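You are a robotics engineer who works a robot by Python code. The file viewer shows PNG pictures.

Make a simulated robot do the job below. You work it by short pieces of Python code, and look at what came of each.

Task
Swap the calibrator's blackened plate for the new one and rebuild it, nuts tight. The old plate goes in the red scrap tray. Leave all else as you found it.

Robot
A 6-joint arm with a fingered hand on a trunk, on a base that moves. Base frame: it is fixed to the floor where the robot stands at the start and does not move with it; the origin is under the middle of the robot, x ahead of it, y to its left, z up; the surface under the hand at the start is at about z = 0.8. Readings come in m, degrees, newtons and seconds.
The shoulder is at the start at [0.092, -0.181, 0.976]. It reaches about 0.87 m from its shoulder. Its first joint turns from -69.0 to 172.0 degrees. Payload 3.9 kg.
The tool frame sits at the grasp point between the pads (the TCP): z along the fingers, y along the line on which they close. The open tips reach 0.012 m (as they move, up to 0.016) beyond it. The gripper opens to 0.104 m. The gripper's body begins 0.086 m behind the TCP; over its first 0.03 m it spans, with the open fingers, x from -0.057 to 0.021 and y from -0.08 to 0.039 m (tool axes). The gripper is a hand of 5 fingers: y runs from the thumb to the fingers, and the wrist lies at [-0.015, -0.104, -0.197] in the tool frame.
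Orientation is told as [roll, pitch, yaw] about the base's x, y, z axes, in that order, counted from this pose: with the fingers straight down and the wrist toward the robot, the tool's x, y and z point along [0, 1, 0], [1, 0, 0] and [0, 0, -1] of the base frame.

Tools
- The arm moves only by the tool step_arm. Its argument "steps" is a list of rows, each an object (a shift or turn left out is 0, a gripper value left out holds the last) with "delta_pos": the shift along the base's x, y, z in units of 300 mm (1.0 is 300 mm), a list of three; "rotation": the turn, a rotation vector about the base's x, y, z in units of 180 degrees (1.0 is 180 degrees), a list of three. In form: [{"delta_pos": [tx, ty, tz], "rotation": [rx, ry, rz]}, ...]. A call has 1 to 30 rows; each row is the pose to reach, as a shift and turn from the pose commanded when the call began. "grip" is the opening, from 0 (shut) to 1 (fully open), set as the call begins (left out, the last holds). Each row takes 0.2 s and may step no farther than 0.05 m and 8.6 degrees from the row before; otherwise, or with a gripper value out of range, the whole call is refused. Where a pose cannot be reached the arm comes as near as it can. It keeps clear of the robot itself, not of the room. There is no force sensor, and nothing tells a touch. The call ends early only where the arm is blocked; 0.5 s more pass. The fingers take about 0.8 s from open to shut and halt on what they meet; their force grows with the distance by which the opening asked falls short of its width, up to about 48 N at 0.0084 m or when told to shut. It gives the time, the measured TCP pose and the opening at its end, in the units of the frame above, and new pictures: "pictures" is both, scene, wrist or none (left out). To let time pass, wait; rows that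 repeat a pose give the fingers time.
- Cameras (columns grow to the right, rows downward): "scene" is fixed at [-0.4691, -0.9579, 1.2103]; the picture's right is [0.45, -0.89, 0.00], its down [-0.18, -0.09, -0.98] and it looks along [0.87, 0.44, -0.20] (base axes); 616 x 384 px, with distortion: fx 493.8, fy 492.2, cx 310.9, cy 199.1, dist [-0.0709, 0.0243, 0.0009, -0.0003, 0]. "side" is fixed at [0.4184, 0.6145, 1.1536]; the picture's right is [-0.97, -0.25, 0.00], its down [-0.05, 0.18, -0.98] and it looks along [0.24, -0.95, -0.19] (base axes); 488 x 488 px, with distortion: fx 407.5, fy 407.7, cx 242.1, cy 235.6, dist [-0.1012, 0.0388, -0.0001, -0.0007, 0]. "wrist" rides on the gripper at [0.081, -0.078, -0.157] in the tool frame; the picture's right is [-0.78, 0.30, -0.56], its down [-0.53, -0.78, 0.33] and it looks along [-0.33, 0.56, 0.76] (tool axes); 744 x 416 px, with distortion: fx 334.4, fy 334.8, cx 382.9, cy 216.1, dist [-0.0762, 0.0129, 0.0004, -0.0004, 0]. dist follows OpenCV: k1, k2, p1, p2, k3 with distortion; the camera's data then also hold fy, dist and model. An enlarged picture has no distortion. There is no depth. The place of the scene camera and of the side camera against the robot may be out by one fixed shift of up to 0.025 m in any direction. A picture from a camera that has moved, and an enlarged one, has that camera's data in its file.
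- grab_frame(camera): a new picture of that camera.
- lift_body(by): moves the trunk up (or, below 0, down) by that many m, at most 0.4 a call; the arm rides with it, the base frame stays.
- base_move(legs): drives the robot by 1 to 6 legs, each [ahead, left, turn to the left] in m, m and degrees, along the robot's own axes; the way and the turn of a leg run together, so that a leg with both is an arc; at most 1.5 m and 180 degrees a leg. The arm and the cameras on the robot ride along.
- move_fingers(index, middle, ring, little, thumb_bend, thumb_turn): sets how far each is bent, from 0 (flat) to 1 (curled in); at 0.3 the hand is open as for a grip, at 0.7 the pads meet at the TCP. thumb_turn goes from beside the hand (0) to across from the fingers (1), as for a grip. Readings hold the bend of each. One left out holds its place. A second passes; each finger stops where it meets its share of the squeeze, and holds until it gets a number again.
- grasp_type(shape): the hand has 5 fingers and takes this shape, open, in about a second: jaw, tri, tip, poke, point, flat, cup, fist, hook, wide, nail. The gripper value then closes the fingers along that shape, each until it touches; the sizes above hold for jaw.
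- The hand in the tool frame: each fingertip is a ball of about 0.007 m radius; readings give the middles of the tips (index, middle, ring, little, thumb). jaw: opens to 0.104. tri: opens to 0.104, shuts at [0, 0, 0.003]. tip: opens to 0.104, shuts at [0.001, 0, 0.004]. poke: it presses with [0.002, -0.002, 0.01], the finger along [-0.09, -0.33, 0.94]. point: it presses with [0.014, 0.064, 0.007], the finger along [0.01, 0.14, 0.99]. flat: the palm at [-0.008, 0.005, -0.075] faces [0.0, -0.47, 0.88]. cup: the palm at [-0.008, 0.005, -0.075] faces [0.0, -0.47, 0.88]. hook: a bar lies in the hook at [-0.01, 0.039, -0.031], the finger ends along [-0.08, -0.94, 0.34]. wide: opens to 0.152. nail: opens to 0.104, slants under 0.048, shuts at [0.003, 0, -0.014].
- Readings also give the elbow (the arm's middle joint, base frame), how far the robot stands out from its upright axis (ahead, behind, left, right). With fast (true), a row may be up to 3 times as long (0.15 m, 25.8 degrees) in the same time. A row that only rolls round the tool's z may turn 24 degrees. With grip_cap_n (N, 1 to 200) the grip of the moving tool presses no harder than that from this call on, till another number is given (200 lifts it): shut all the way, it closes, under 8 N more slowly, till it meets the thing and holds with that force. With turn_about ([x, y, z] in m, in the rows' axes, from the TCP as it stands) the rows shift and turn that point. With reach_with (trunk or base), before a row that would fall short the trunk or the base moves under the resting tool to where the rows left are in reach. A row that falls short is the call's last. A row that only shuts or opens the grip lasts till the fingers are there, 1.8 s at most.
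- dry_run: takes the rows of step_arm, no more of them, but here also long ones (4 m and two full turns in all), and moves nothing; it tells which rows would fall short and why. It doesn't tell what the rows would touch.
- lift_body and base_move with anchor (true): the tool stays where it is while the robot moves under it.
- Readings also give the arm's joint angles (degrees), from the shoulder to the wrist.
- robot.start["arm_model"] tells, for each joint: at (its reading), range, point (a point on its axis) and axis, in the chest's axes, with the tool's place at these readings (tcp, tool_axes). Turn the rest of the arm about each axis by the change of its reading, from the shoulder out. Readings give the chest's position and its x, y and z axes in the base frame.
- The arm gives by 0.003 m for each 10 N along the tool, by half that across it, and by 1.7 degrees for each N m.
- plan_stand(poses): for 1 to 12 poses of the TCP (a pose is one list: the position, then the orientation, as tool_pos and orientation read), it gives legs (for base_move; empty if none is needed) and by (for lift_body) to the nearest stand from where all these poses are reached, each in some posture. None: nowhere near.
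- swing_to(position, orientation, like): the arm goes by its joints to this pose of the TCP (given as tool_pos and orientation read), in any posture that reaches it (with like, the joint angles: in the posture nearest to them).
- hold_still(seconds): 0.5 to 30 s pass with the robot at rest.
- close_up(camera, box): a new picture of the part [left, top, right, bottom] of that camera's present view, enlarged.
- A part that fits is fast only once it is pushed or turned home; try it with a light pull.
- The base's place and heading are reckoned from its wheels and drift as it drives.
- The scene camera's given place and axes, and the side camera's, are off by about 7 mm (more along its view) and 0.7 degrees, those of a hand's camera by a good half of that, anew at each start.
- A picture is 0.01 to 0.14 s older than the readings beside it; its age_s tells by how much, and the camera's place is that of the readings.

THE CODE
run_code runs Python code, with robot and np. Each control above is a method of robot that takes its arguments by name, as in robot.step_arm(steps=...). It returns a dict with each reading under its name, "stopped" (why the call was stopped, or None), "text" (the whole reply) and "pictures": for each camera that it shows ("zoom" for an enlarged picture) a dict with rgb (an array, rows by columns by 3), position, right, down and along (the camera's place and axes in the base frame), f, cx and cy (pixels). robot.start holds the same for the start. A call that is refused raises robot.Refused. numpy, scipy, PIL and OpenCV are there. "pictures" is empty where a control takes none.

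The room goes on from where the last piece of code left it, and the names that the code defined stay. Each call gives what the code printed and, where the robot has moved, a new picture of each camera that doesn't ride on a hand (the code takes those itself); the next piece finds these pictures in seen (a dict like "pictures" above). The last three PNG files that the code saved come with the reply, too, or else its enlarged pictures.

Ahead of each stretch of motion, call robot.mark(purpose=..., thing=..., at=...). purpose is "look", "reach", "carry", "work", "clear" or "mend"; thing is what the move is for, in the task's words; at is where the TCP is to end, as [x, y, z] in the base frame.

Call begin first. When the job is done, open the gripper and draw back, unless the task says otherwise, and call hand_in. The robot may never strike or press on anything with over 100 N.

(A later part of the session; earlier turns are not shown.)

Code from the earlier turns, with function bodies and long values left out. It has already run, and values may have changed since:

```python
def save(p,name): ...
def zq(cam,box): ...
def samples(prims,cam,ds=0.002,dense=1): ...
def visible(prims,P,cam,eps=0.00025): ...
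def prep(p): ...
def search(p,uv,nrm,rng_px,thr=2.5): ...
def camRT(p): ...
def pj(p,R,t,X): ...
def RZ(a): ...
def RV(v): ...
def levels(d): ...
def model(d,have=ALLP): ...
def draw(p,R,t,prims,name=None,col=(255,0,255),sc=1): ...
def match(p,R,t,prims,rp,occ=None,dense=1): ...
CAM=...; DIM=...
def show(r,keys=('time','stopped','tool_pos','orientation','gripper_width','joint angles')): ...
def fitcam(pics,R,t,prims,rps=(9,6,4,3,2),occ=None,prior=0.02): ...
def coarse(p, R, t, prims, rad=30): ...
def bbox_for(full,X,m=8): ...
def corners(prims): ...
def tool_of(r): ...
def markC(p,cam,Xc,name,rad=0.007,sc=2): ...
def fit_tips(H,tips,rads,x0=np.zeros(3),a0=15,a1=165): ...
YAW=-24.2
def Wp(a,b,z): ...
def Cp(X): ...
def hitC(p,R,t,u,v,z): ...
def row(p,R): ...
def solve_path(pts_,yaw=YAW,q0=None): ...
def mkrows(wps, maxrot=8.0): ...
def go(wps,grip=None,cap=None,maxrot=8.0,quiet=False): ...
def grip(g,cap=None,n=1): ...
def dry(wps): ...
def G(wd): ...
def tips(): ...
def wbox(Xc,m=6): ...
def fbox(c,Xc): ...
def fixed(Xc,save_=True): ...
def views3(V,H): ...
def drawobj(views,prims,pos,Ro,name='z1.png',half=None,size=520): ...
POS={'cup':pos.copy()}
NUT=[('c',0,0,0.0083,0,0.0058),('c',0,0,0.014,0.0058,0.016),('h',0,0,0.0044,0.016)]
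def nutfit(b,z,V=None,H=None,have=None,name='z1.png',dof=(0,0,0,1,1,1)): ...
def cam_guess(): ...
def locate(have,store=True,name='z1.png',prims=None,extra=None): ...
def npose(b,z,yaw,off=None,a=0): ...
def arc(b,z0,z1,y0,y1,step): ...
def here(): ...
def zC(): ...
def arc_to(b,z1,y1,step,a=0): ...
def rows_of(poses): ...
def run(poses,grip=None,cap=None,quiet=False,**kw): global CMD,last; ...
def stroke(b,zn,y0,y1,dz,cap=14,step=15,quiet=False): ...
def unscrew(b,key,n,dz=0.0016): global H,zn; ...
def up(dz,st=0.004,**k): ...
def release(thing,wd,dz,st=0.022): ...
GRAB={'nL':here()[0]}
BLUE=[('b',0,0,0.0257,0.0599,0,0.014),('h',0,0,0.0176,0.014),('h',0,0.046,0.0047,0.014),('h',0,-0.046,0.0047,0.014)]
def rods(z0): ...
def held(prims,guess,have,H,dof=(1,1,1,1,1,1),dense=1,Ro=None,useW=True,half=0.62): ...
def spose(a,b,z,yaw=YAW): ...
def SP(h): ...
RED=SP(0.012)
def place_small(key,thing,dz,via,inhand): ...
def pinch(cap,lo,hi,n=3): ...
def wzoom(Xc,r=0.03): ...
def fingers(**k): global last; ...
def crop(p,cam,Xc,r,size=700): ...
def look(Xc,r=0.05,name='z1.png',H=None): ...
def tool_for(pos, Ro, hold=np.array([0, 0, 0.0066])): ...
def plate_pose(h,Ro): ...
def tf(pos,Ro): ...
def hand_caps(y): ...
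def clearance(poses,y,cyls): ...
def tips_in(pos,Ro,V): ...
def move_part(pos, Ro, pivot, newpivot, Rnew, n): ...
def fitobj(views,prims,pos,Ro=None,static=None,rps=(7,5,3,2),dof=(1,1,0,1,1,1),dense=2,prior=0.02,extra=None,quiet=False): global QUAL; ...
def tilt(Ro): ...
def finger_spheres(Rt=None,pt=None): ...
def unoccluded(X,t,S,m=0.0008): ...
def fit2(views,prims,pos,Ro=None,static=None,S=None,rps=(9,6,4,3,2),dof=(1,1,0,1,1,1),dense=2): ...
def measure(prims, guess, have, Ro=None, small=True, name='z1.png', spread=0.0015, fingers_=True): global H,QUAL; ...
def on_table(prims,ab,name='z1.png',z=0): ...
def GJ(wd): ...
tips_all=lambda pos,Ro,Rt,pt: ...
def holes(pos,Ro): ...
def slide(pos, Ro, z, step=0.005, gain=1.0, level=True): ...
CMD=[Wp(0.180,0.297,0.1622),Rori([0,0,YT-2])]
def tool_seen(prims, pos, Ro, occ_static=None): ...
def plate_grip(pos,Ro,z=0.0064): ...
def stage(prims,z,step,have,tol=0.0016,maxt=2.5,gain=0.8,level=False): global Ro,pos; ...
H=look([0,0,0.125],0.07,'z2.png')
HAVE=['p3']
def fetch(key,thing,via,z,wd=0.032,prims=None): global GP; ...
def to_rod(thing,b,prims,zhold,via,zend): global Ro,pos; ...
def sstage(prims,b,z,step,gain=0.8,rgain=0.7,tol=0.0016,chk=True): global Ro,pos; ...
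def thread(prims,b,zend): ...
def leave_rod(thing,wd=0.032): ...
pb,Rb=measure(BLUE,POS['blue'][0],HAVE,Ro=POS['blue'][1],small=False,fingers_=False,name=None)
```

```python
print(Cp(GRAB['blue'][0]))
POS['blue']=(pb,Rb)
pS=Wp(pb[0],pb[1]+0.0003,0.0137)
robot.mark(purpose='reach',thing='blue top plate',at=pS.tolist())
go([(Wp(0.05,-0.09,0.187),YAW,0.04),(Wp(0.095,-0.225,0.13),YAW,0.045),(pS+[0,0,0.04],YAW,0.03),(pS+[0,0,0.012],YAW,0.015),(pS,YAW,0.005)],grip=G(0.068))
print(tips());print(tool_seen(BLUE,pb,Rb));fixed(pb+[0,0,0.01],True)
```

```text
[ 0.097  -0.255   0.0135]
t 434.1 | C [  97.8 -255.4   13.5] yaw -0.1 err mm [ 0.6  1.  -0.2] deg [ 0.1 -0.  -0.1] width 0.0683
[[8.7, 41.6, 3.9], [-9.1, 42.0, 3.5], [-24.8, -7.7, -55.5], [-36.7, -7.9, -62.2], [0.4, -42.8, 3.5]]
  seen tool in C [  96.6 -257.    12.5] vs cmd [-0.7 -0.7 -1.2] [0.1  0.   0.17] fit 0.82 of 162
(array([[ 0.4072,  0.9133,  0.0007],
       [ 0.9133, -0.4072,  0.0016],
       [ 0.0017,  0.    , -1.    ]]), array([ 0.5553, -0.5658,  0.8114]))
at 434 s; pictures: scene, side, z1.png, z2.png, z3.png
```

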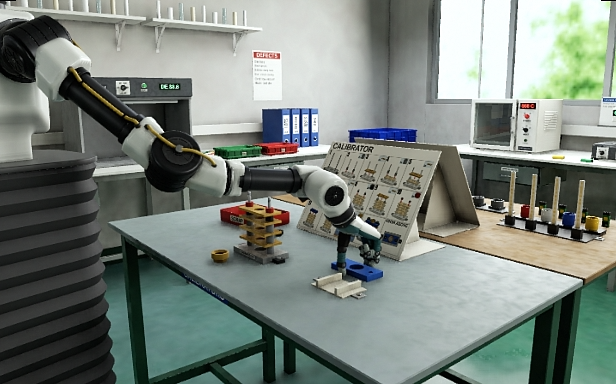

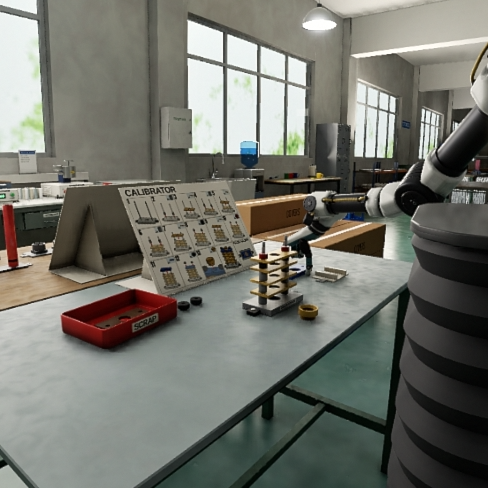

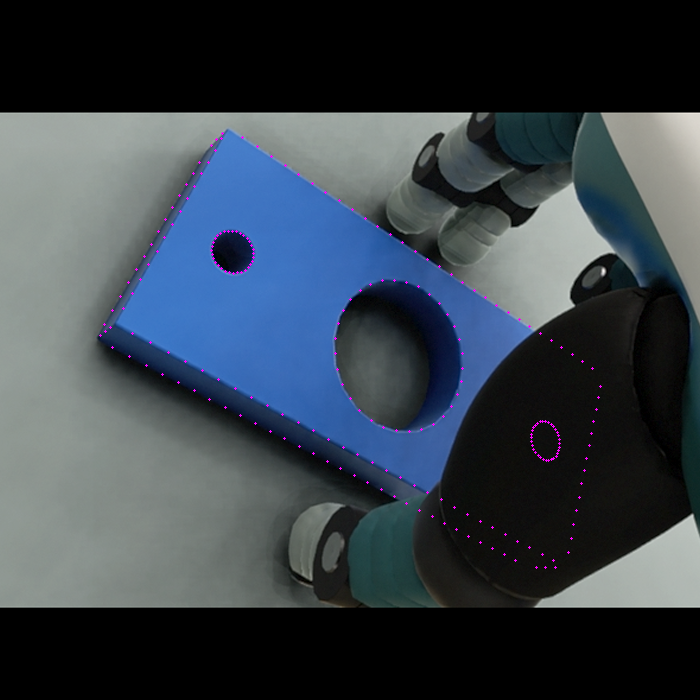

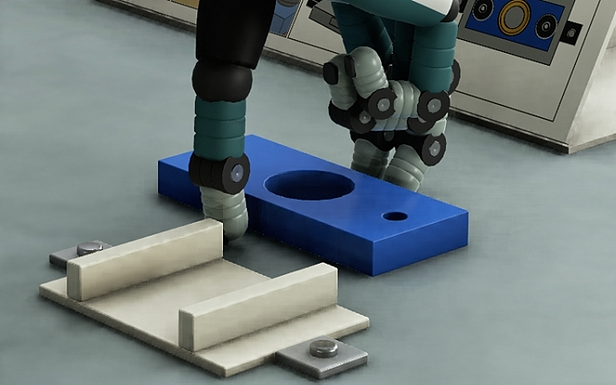

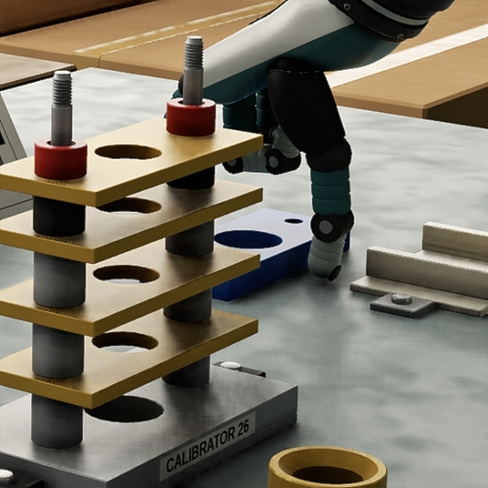

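```python
pinch(20,0.040,0.056)
robot.mark(purpose='carry',thing='blue top plate',at=Wp(0,0,0.134+0.0137).tolist())
go([(CMD[0]+[0,0,0.008],YAW,0.004),(CMD[0]+[0,0,0.022],YAW,0.008)])
pos,Ro=measure(BLUE,pb+[0,0,0.022],HAVE,Ro=Rb,small=False,fingers_=False);print(tips())
```

```text
t 435.9 | C [  97.9 -255.5   13.8] yaw -0.1 err mm [0.6 0.8 0.1] deg [ 0.1  0.1 -0.1] width 0.0435
[[8.6, 29.8, 4.3], [-7.7, 30.4, 4.0], [-25.2, -5.9, -61.7], [-35.8, -7.2, -66.6], [-0.4, -31.0, 3.8]]
t 437.2 | C [  96.5 -256.8   36.8] yaw -0.1 err mm [-0.8 -0.5  1.1] deg [ 0.1 -0.  -0.1] width 0.0431
  part at [  95.92 -257.15   22.21] rot [ 0.51 -0.03  0.41] fit 0.78 of 378
[[8.6, 29.8, 4.3], [-7.7, 30.4, 4.0], [-25.3, -4.0, -65.9], [-36.8, -5.9, -71.0], [-0.4, -31.0, 3.8]]
at 437 s; pictures: scene, side, z1.png
```

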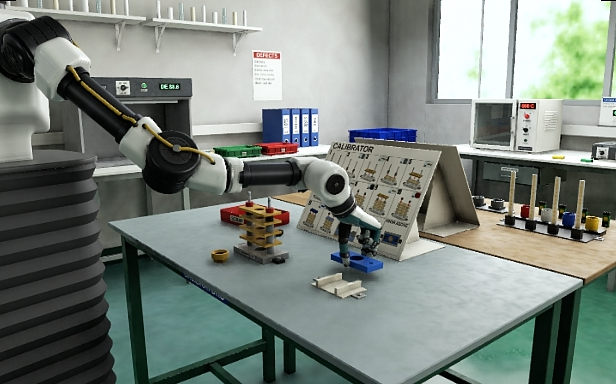

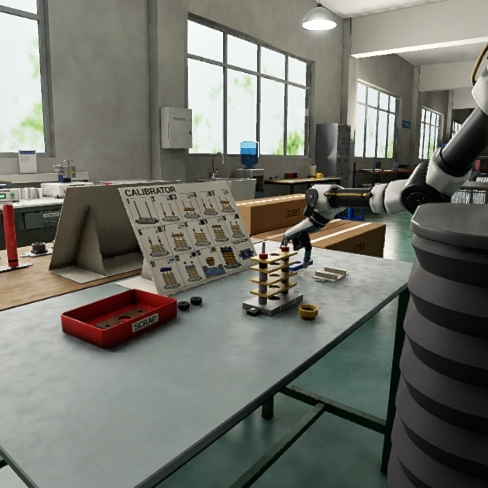

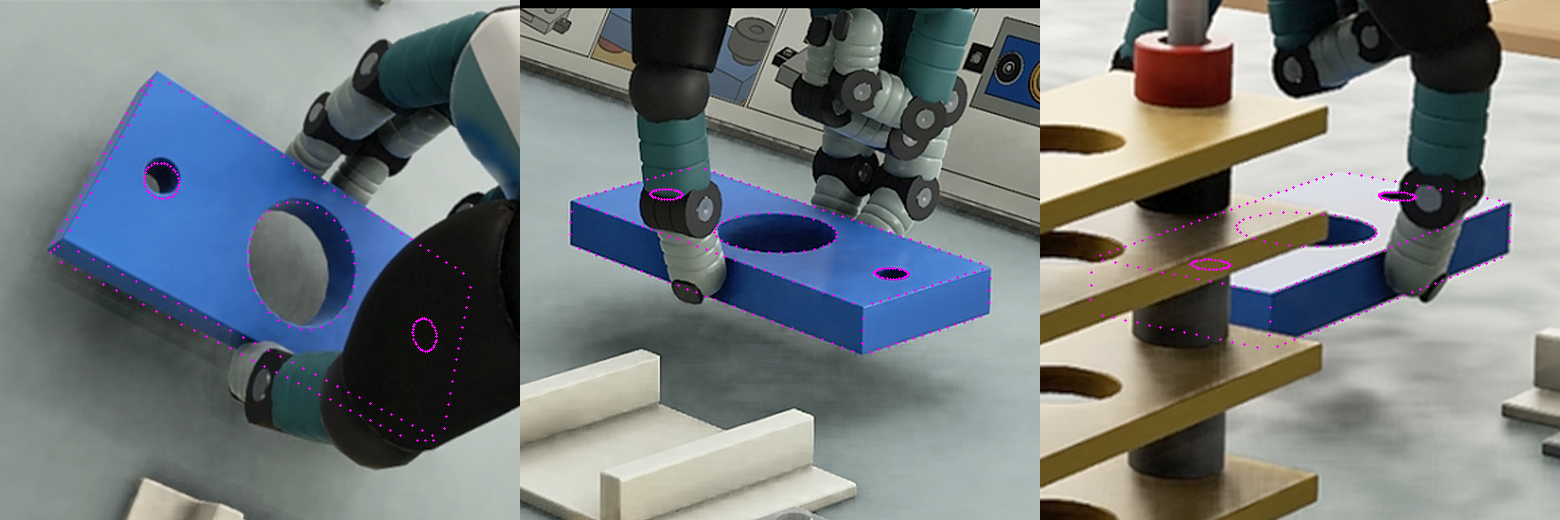

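```python
dT=Cp(CMD[0])-pos;print(dT)
pf=Wp(0.0003,0.0003,0.1675+dT[2])
go([(Wp(0.095,-0.225,0.13),YAW,0.03),(Wp(0.07,-0.08,0.195),YAW,0.035),(pf+[0,0,0.014],YAW,0.025),(pf+[0,0,0.004],YAW,0.005),(pf,YAW,0.002)])
pos,Ro=measure(BLUE,[0,0,0.1675],HAVE,small=False,fingers_=False);print(holes(pos,Ro),tips())
```

```text
[0.0013 0.0008 0.0135]
t 441.9 | C [  0.1  -0.6 181.3] yaw -0.1 err mm [-0.2 -0.9  0.3] deg [ 0.1 -0.  -0.1] width 0.0427
  part at [ -0.57   0.91 168.1 ] rot [ 0.63  0.   -0.21] fit 0.79 of 474
(array([ -0.4,  46.9, 171.6]), array([ -0.7, -45.1, 170.6])) [[8.6, 29.8, 4.3], [-7.7, 30.4, 4.0], [-25.3, -4.0, -65.9], [-36.8, -5.9, -71.0], [1.2, -30.9, 3.5]]
at 442 s; pictures: scene, side, z1.png
```

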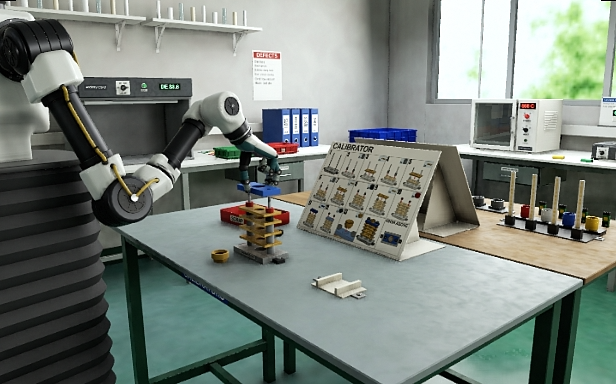

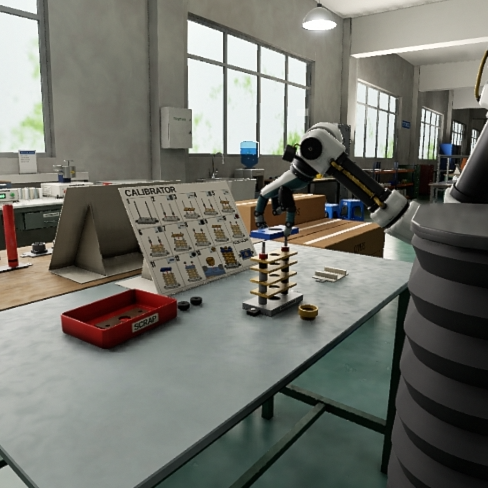

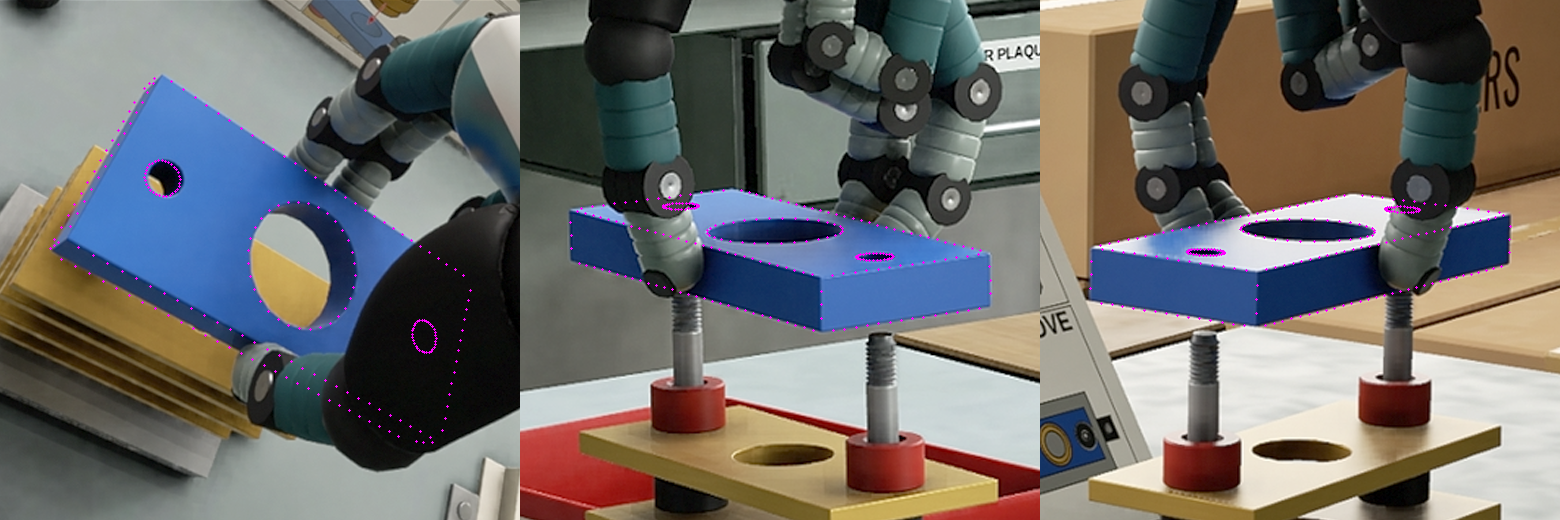

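```python
e=stage(BLUE,0.1633,0.0025,HAVE,gain=0.8,level=True);print(e)
if e>1.0:e=stage(BLUE,0.1628,0.002,HAVE,gain=0.7);print(e)
assert e<1.15
e=stage(BLUE,0.153,0.0025,HAVE,gain=0.6);print(e)
```

```text
t 442.7 | C [  1.1  -0.3 176.6] yaw 0.1 err mm [0.3 0.  0.4] deg [ 0.   -0.   -0.07] width 0.0426
  part at [  0.21   1.18 162.79] rot [ 0.06 -0.13 -1.58] fit 0.80 of 474
  holes [  1.5  47.2 165.8] [ -1.1 -44.8 165.7]
1.9209372712298565
t 443.4 | C [  1.   -0.9 176.6] yaw 1.2 err mm [0.4 0.2 0.4] deg [ 0.1   0.   -0.07] width 0.0426
  part at [  0.02   0.48 162.7 ] rot [ 0.12  0.02 -0.08] fit 0.79 of 474
  holes [  0.1  46.5 165.8] [ -0.  -45.5 165.6]
0.5099019513592785
t 444.6 | C [  0.   -1.9 167.5] yaw 1.1 err mm [-0.6 -0.5  1. ] deg [ 0.2   0.1  -0.22] width 0.0425
  part at [  0.01  -0.93 153.64] rot [-0.06  0.21  1.13] fit 0.81 of 474
  holes [ -0.9  45.1 156.6] [  0.9 -46.9 156.7]
1.2727922061357846
at 445 s; pictures: scene, side, z1.png
```

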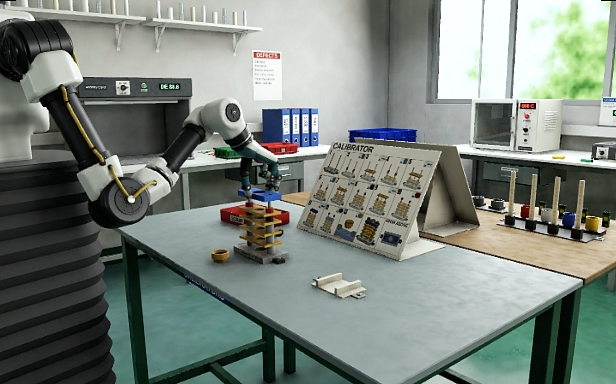

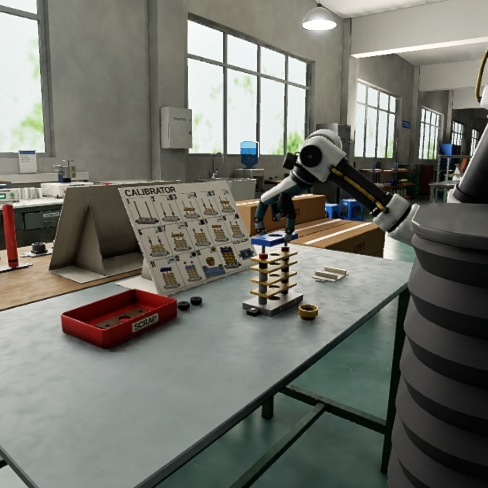

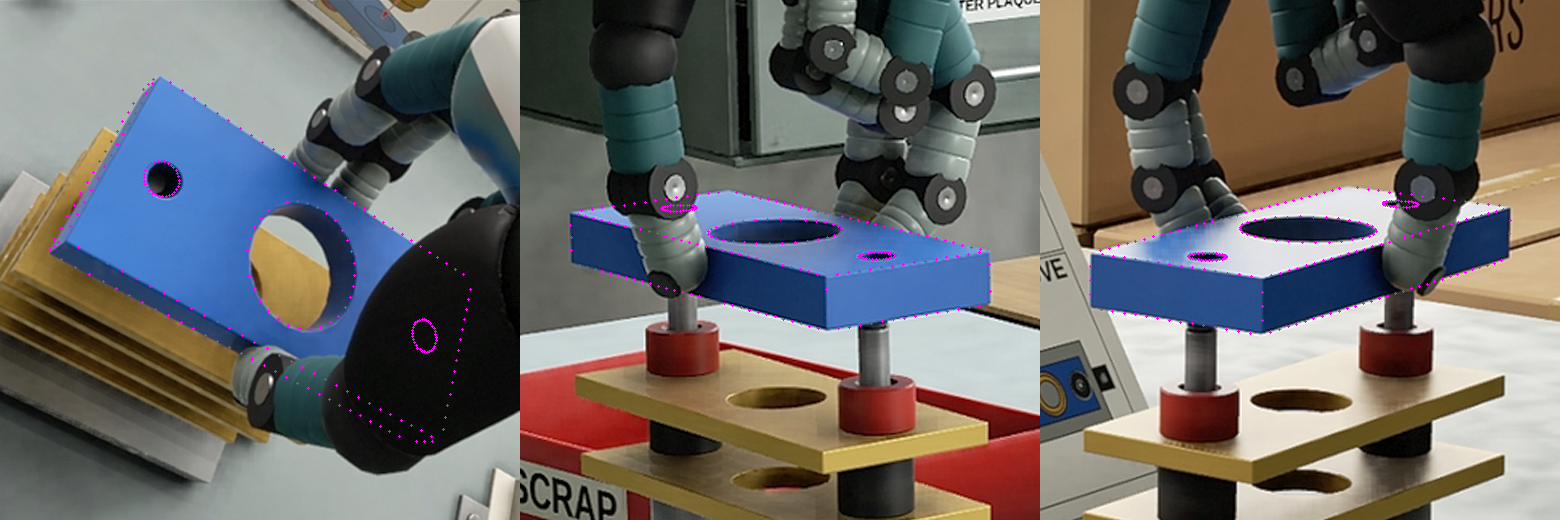

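```python
e=stage(BLUE,0.1342,0.004,HAVE,gain=0.6);print(e)
```

```text
t 445.8 | C [  0.2  -0.7 147.3] yaw 0.7 err mm [-0.4  0.2  0.2] deg [0.2  0.2  0.06] width 0.0425
  part at [ -0.11  -0.63 134.26] rot [0.04 0.24 0.64] fit 0.78 of 432
  holes [ -0.6  45.4 137.3] [  0.4 -46.6 137.2]
0.848528137423858
at 446 s; pictures: scene, side, z1.png
```

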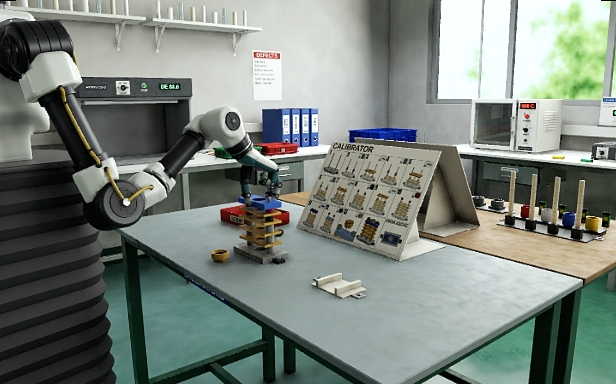

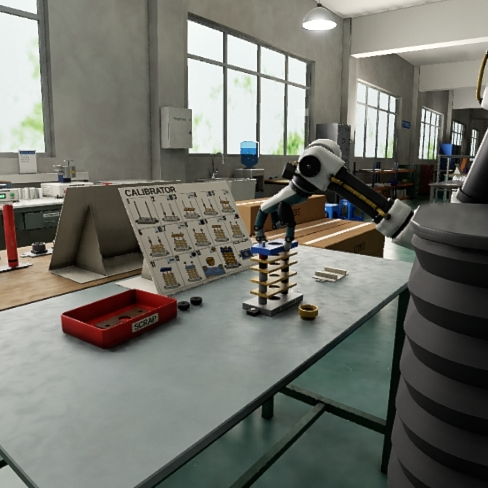

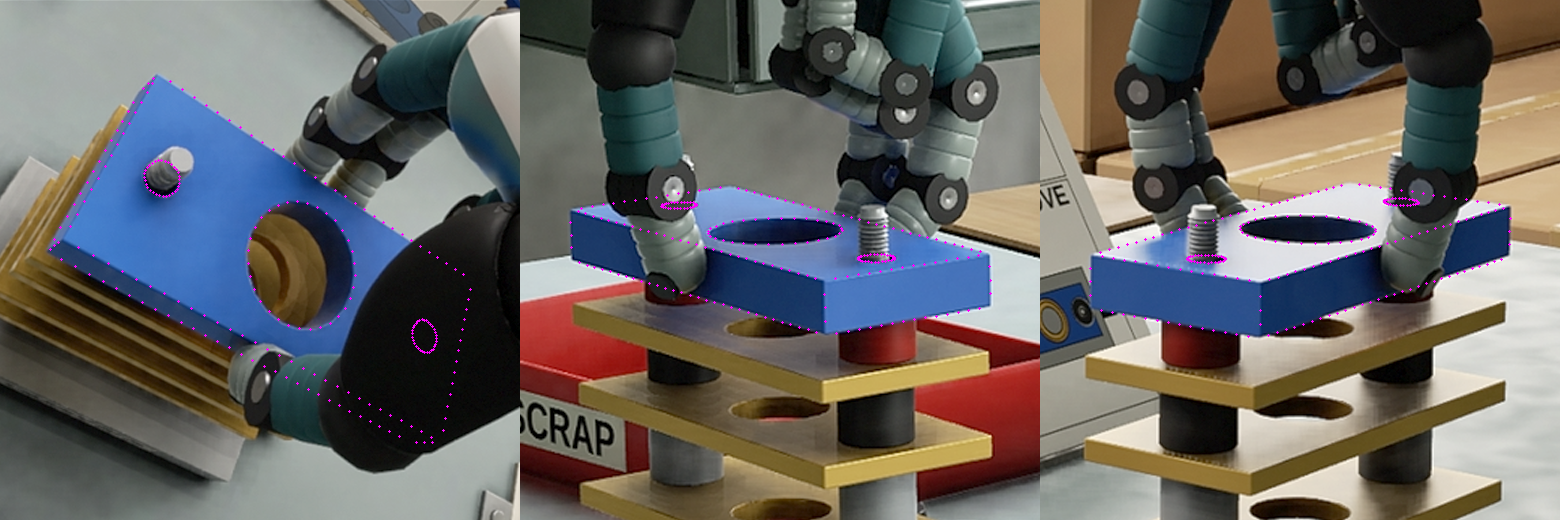

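```python
p=CMD[0].copy();robot.mark(purpose='clear',thing='blue top plate',at=Wp(0,0.003,0.186).tolist())
run([(p-[0,0,0.0003],CMD[1])]*2+mkrows([(p+[0,0,0.008],CMD[1],0.008),(Wp(0,0.003,0.186),YAW,0.018)]),grip=G(0.066))
pos,Ro=measure(BLUE,[0,0,0.134],HAVE,small=False,fingers_=False,name=None);print(holes(pos,Ro));HAVE.append('blue');BLUEPOS=(pos.copy(),Ro.copy())
print(POS.keys())
for k,ab in (('nL',(0.1415,0.160)),('nR',(0.140,0.118))):
    print(k,Cp(GRAB[k][0]))
    try:o=on_table(NUT,ab,name='z1.png' if k=='nL' else 'z2.png')
    except Exception as e:print(e)
z=zq('side',fbox('side',np.array([0.14,0.14,0.01])));save(z,'z3.png')
```

```text
t 448.1 | C [  1.5   2.9 187.1] yaw 0.1 err mm [ 1.5 -0.1  1.1] deg [-0.1 -0.2  0.1] width 0.0691
  part at [ -0.54  -0.59 134.26] rot [ 0.04 -0.05  0.12] fit 0.90 of 433
(array([ -0.6,  45.4, 137.3]), array([ -0.4, -46.6, 137.2]))
dict_keys(['cup', 'nL', 'blue', 'rR', 'rL', 'p4', 'kR', 'kL'])
nL [0.14   0.16   0.0154]
   scene [145.  169.9  -0.2] fit 0.93 of 15
   side [140.8 160.2  -0.2] fit 0.75 of 232
   wrist [143.8 161.8  -0.2] fit 0.69 of 187
nR [0.14   0.118  0.0157]
   scene [142.8 118.2  -0.2] fit 0.78 of 153
   side [142.3 117.8  -0.2] fit 0.78 of 232
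   wrist [140.7 117.1  -0.2] fit 0.31 of 187
at 448 s; pictures: scene, side, z1.png, z2.png, z3.png
```

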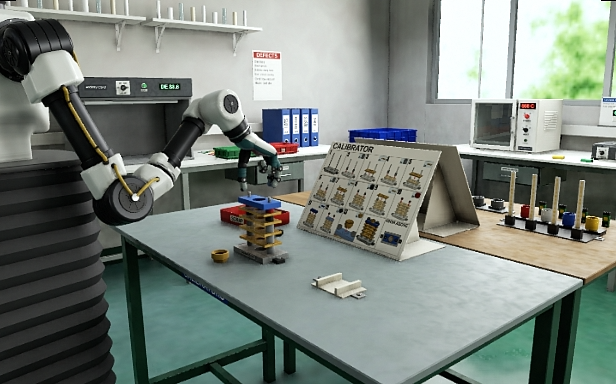

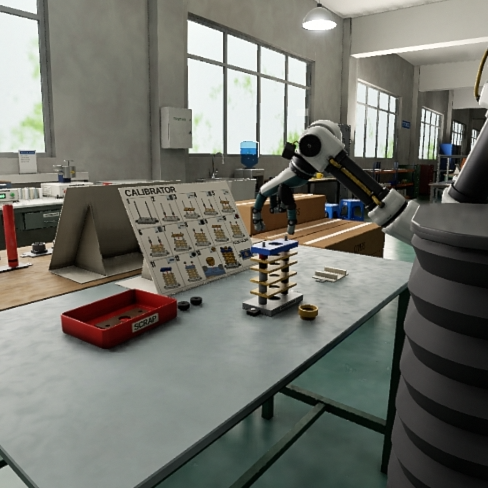

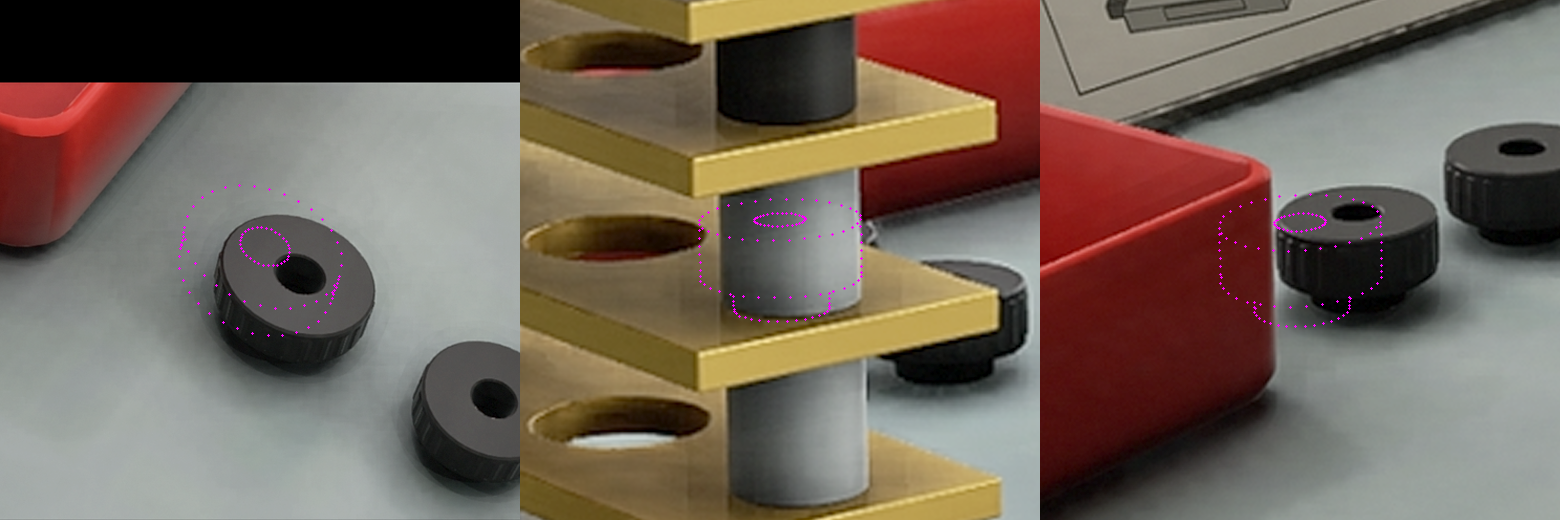

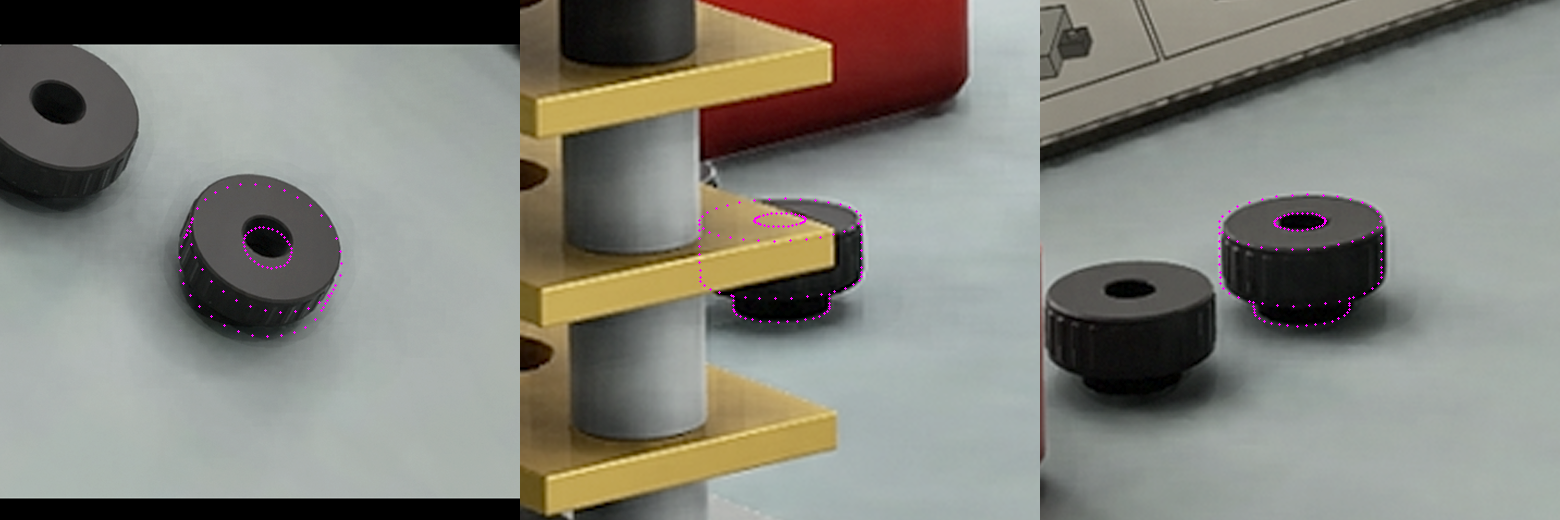

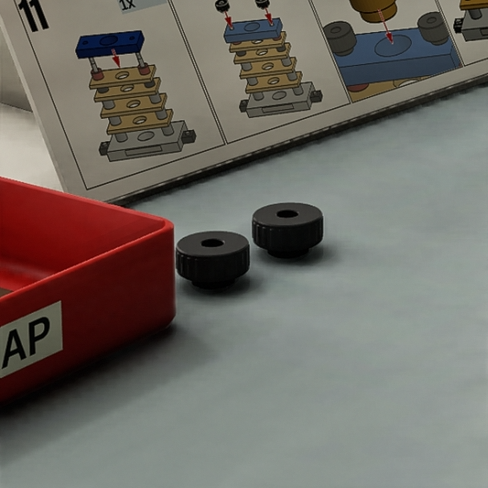

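```python
POS['nR']=np.array([0.1423,0.1179,0]);POS['nL']=np.array([0.141,0.1602,0])
ih,f=fetch('nR','nut',[(Wp(0.06,0.07,0.183),YAW,0.04),(Wp(0.125,0.11,0.12),YAW,0.04)],0.0156,wd=0.040,prims=NUT)
print(tips())
```

```text
t 451.0 | C [142.6 117.   15.8] yaw 0.1 err mm [0.6 0.3 0.2] deg [ 0.  -0.2  0.1] width 0.0396
  part in tool [ 1.4 -1.  15.9] fit 0.73
[[9.0, 27.4, 3.8], [-7.3, 28.0, 3.9], [-25.0, -6.1, -55.7], [-36.3, -7.4, -60.4], [0.1, -28.3, 3.5]]
at 451 s; pictures: scene, side, z2.png
```

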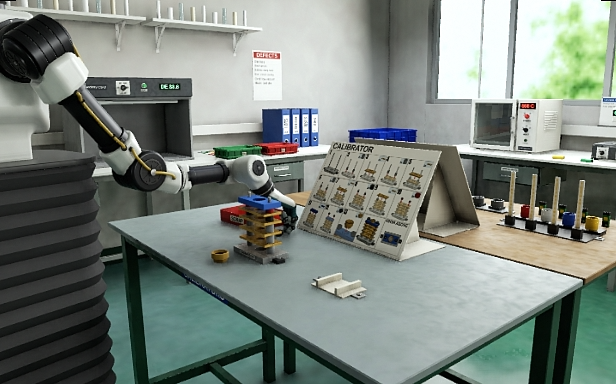

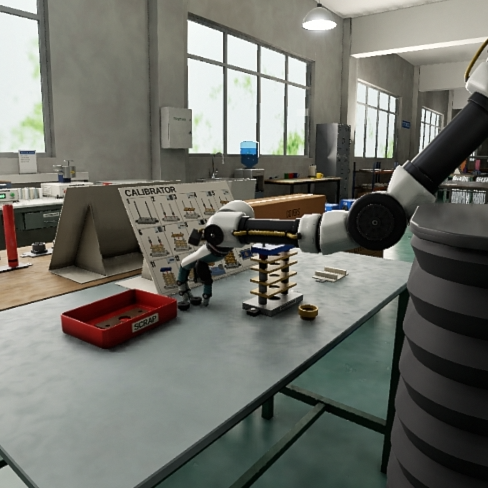

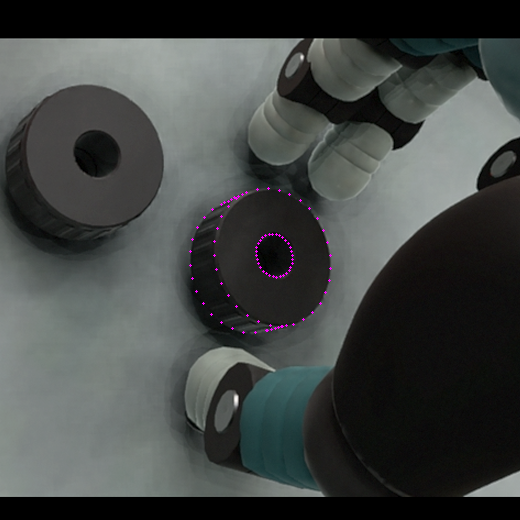

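```python
def nut_path(b,a0,b0,Y):
    pf,Rf=npose(b,0.1675+0.0156,YAW+Y)
    return [(CMD[0]+[0,0,0.008],YAW,0.004),(Wp(a0-0.015,b0-0.008,0.12),YAW,0.035),(Wp(0.06,(b+b0)/2,0.194),YAW+Y*0.45,0.04),(pf+[0,0,0.011],YAW+Y,0.025),(pf+[0,0,0.004],YAW+Y,0.005),(pf,YAW+Y,0.002)]
for Y in (95,90,85,80,75):
    ps=mkrows(nut_path(-0.046,0.142,0.118,Y));print(Y,len(ps),robot.dry_run(steps=rows_of(ps))['text'].split('\n')[0][:300])
```

```text
95 22 every row is in reach
90 22 every row is in reach
85 20 every row is in reach
80 20 every row is in reach
75 20 every row is in reach
at 451 s; pictures: scene, side
```

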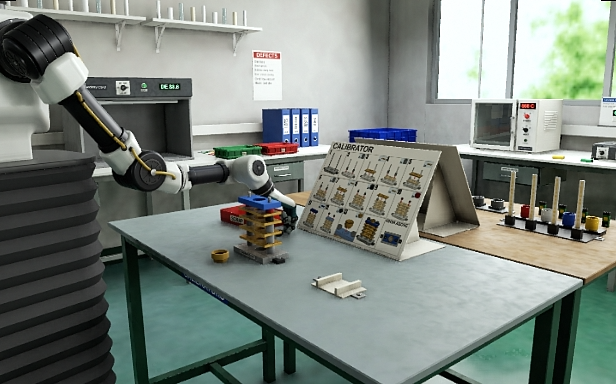

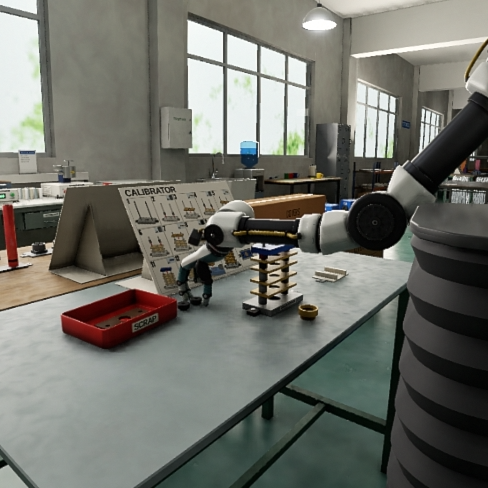

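```python
pinch(14,0.014,0.027)
robot.mark(purpose='carry',thing='nut',at=npose(-0.046,0.153+0.0156,YAW+85)[0].tolist())
go(nut_path(-0.046,0.142,0.118,85));print(tips())
pos,Ro=measure(NUT,[0,-0.046,0.1675],HAVE)
```

```text
t 452.7 | C [142.7 117.1  16.2] yaw 0.1 err mm [0.7 0.4 0.6] deg [ 0.  -0.3  0.1] width 0.0184
[[8.8, 16.5, 3.4], [-8.1, 16.2, 4.2], [-24.3, -7.6, -60.4], [-35.0, -8.1, -66.7], [-0.3, -18.7, 2.7]]
t 457.2 | C [  2.2 -46.  183.7] yaw 84.6 err mm [1.2 0.6 0.6] deg [ 0.11  0.09 -0.4 ] width 0.0183
[[9.5, 15.3, 4.8], [-8.5, 15.4, 4.0], [-25.2, -4.6, -65.9], [-36.5, -5.2, -71.0], [-0.3, -18.7, 2.7]]
  part at [  0.13 -46.16 167.45] rot [-1.69 -2.    0.01] fit 0.73 of 234
at 457 s; pictures: scene, side, z1.png
```

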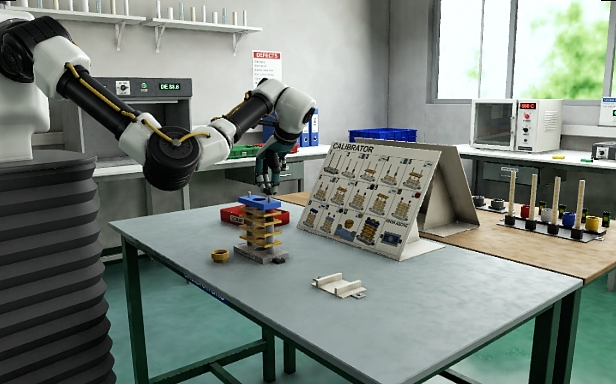

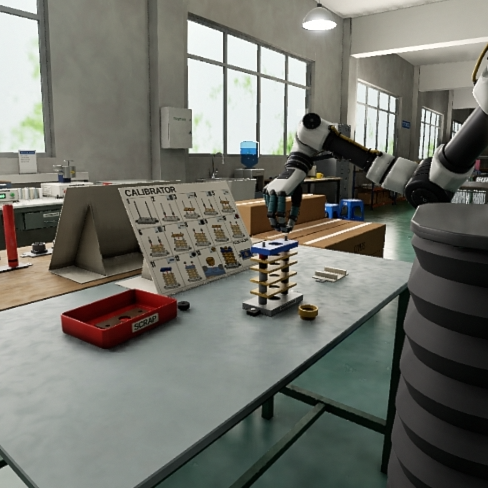

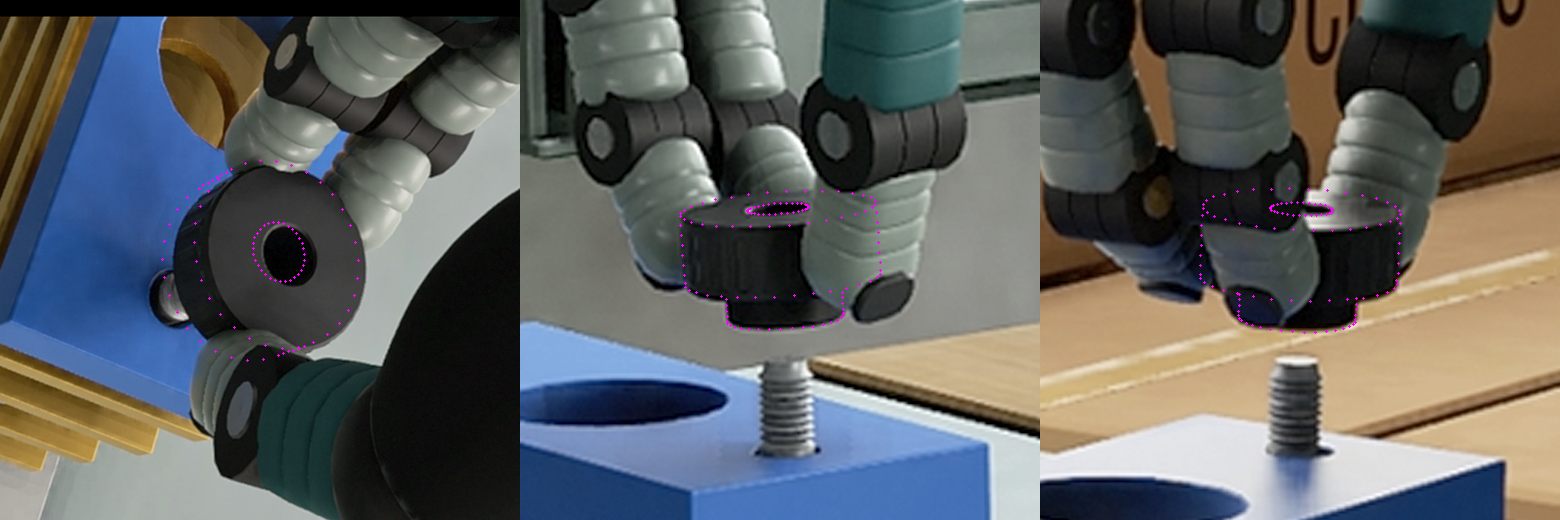

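```python
b=-0.046
e=sstage(NUT,b,0.1637,0.002,rgain=0.8);print(e)
if e>1.0:e=sstage(NUT,b,0.1630,0.002);print(e)
assert e<1.1
e=sstage(NUT,b,0.1545,0.0025,gain=0.6,rgain=0);print(e)
```

```text
t 458.0 | C [  1.  -47.  179.9] yaw 84.9 err mm [-0.3 -0.2  0.6] deg [-0.12 -0.2  -0.09] width 0.0183
  part at [ -0.65 -47.02 163.57] rot [-0.63 -0.62  0.02] fit 0.73 of 247
1.2077734272884733
t 458.6 | C [  2.3 -46.5 178.5] yaw 84.9 err mm [ 0.5 -0.4 -0.2] deg [-0.11 -0.1  -0.08] width 0.0183
  part at [  0.05 -46.31 163.64] rot [-0.28 -0.61  0.01] fit 0.76 of 244
0.31283389904847164
t 459.6 | C [  3.5 -45.8 170.2] yaw 84.9 err mm [1.8 0.  0.6] deg [-0.11 -0.1  -0.08] width 0.0184
  part at [  0.28 -45.94 154.95] rot [0.37 0.35 0.01] fit 0.78 of 239
0.282778035392464
at 460 s; pictures: scene, side, z1.png
```

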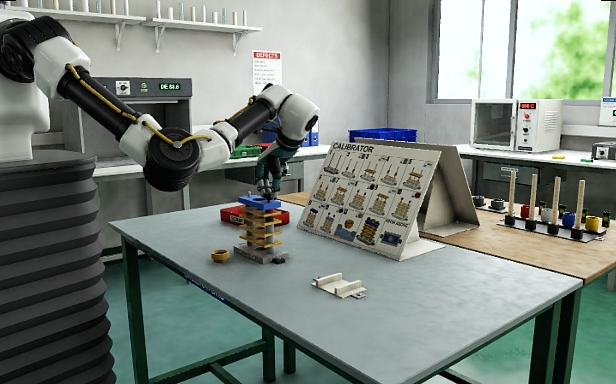

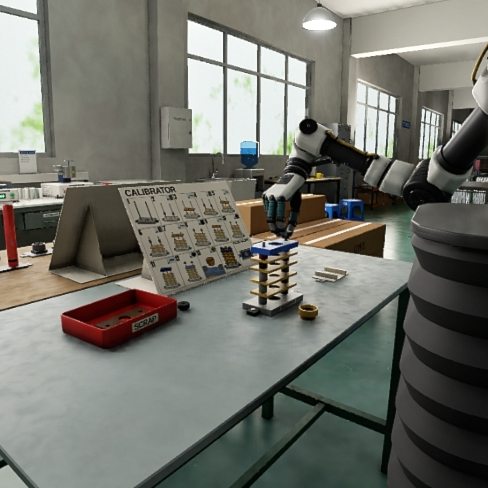

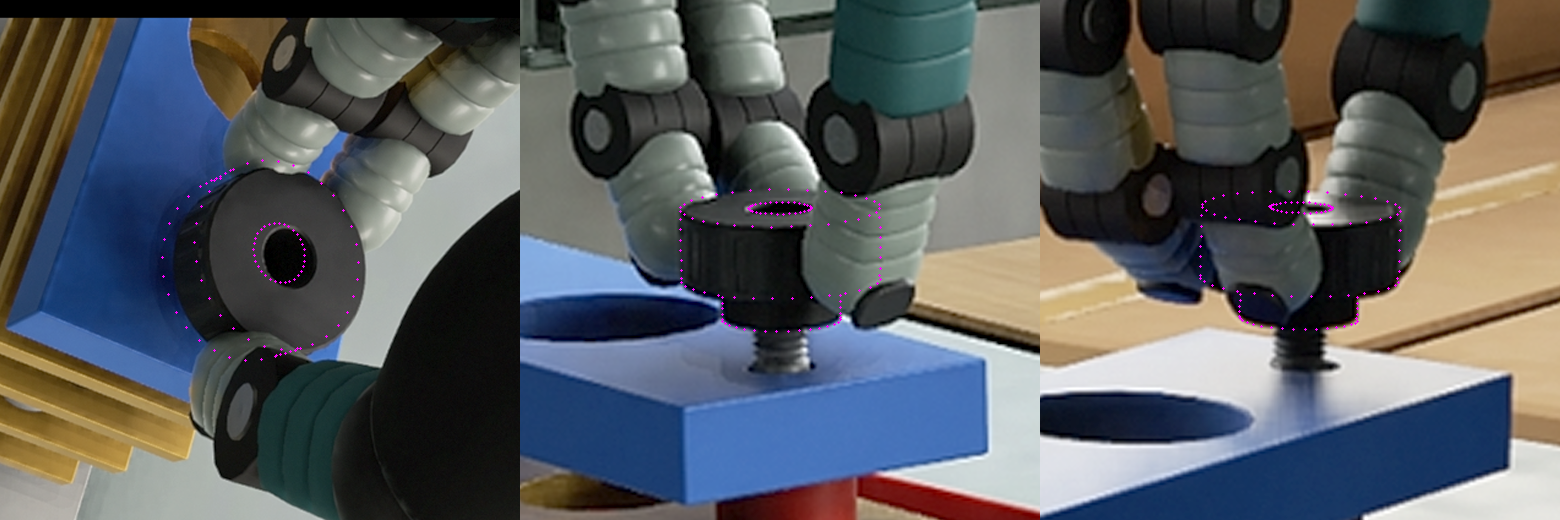

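```python
def twist(b,dy,dz,step=15):
    # turn the present commanded pose about the rod's axis
    n=int(np.ceil(abs(dy)/step-1e-6));c=Wp(0,b,0);p,R=CMD;out=[]
    for k in range(1,n+1):
        Q=RV(np.radians([0,0,dy*k/n]));out.append((c+Q@(p-c)+[0,0,dz*k/n],Q@R))
    return out
def nutz(b,z,name='z1.png',fing=True):
    global H
    H=fixed([0,b,z+0.005],False);vs=[(H[c],*CAM[c]) for c in H]
    r=max((fit2(vs,NUT,[0,b,z+d],None,model(DIM,HAVE),finger_spheres() if fing else None,dof=(0,0,0,1,1,1),dense=2,rps=(5,3,2)) for d in(0,0.001,-0.001)),key=lambda r:r[2])
    if name:drawobj(vs,NUT,r[0],r[1],name,half=1.3)
    print('  nut',(r[0]*1e3).round(2),'fit %.2f'%r[2]);return r[0][2]
robot.mark(purpose='work',thing='nut',at=(CMD[0]-[0,0,0.0068]).tolist())
up(-0.0028,0.0014)
zn=nutz(b,0.153)
```

```text
t 460.3 | C [  3.2 -46.1 168.1] yaw 84.9 err mm [ 1.4 -0.2  1.3] deg [-0.12 -0.2  -0.09] width 0.0185
  nut [ -0.12 -45.92 152.99] fit 0.73
at 460 s; pictures: scene, side, z1.png
```

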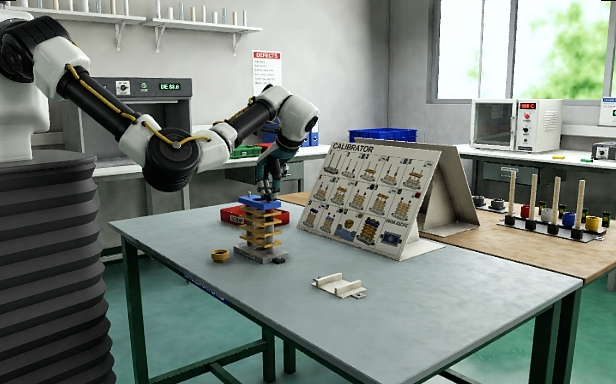

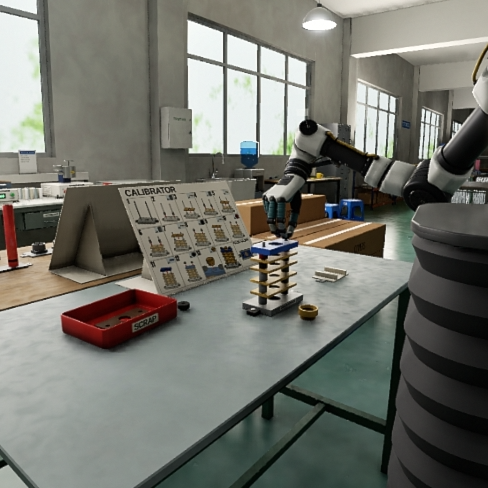

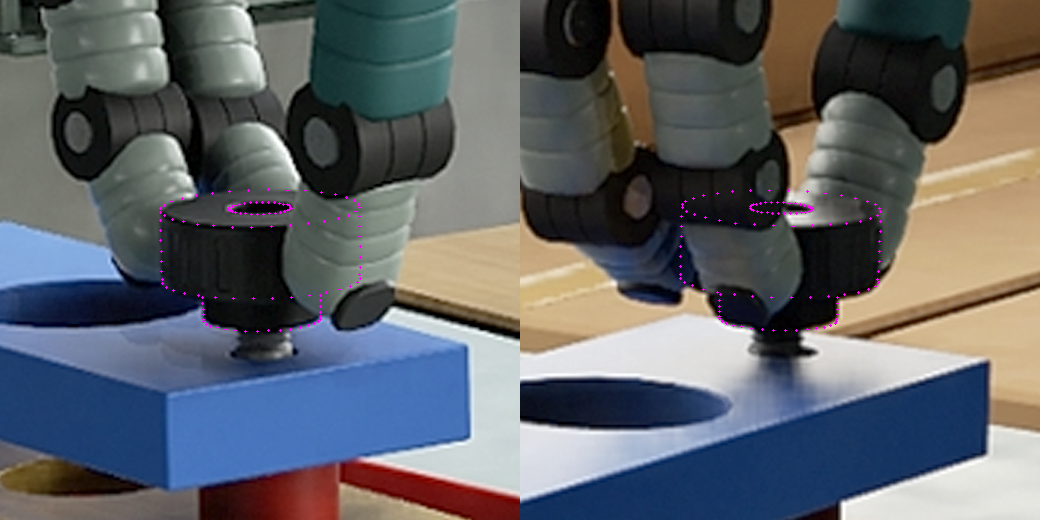

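```python
ps=twist(b,-163,-0.0007);print(robot.dry_run(steps=rows_of(ps))['text'].split('\n')[0][:300])
run(ps);zn=nutz(b,0.1525);print(tips())
```

```text
every row is in reach
t 463.0 | C [ -0.9 -47.4 168.1] yaw -78.1 err mm [ 0.7 -0.7  2. ] deg [-0.06  0.3  -0.09] width 0.0187
  nut [ -0.09 -46.09 152.49] fit 0.71
[[9.5, 15.3, 4.8], [-8.7, 15.0, 3.0], [-25.2, -4.6, -65.9], [-36.5, -5.2, -71.0], [-0.1, -18.8, 2.9]]
at 463 s; pictures: scene, side, z1.png
```

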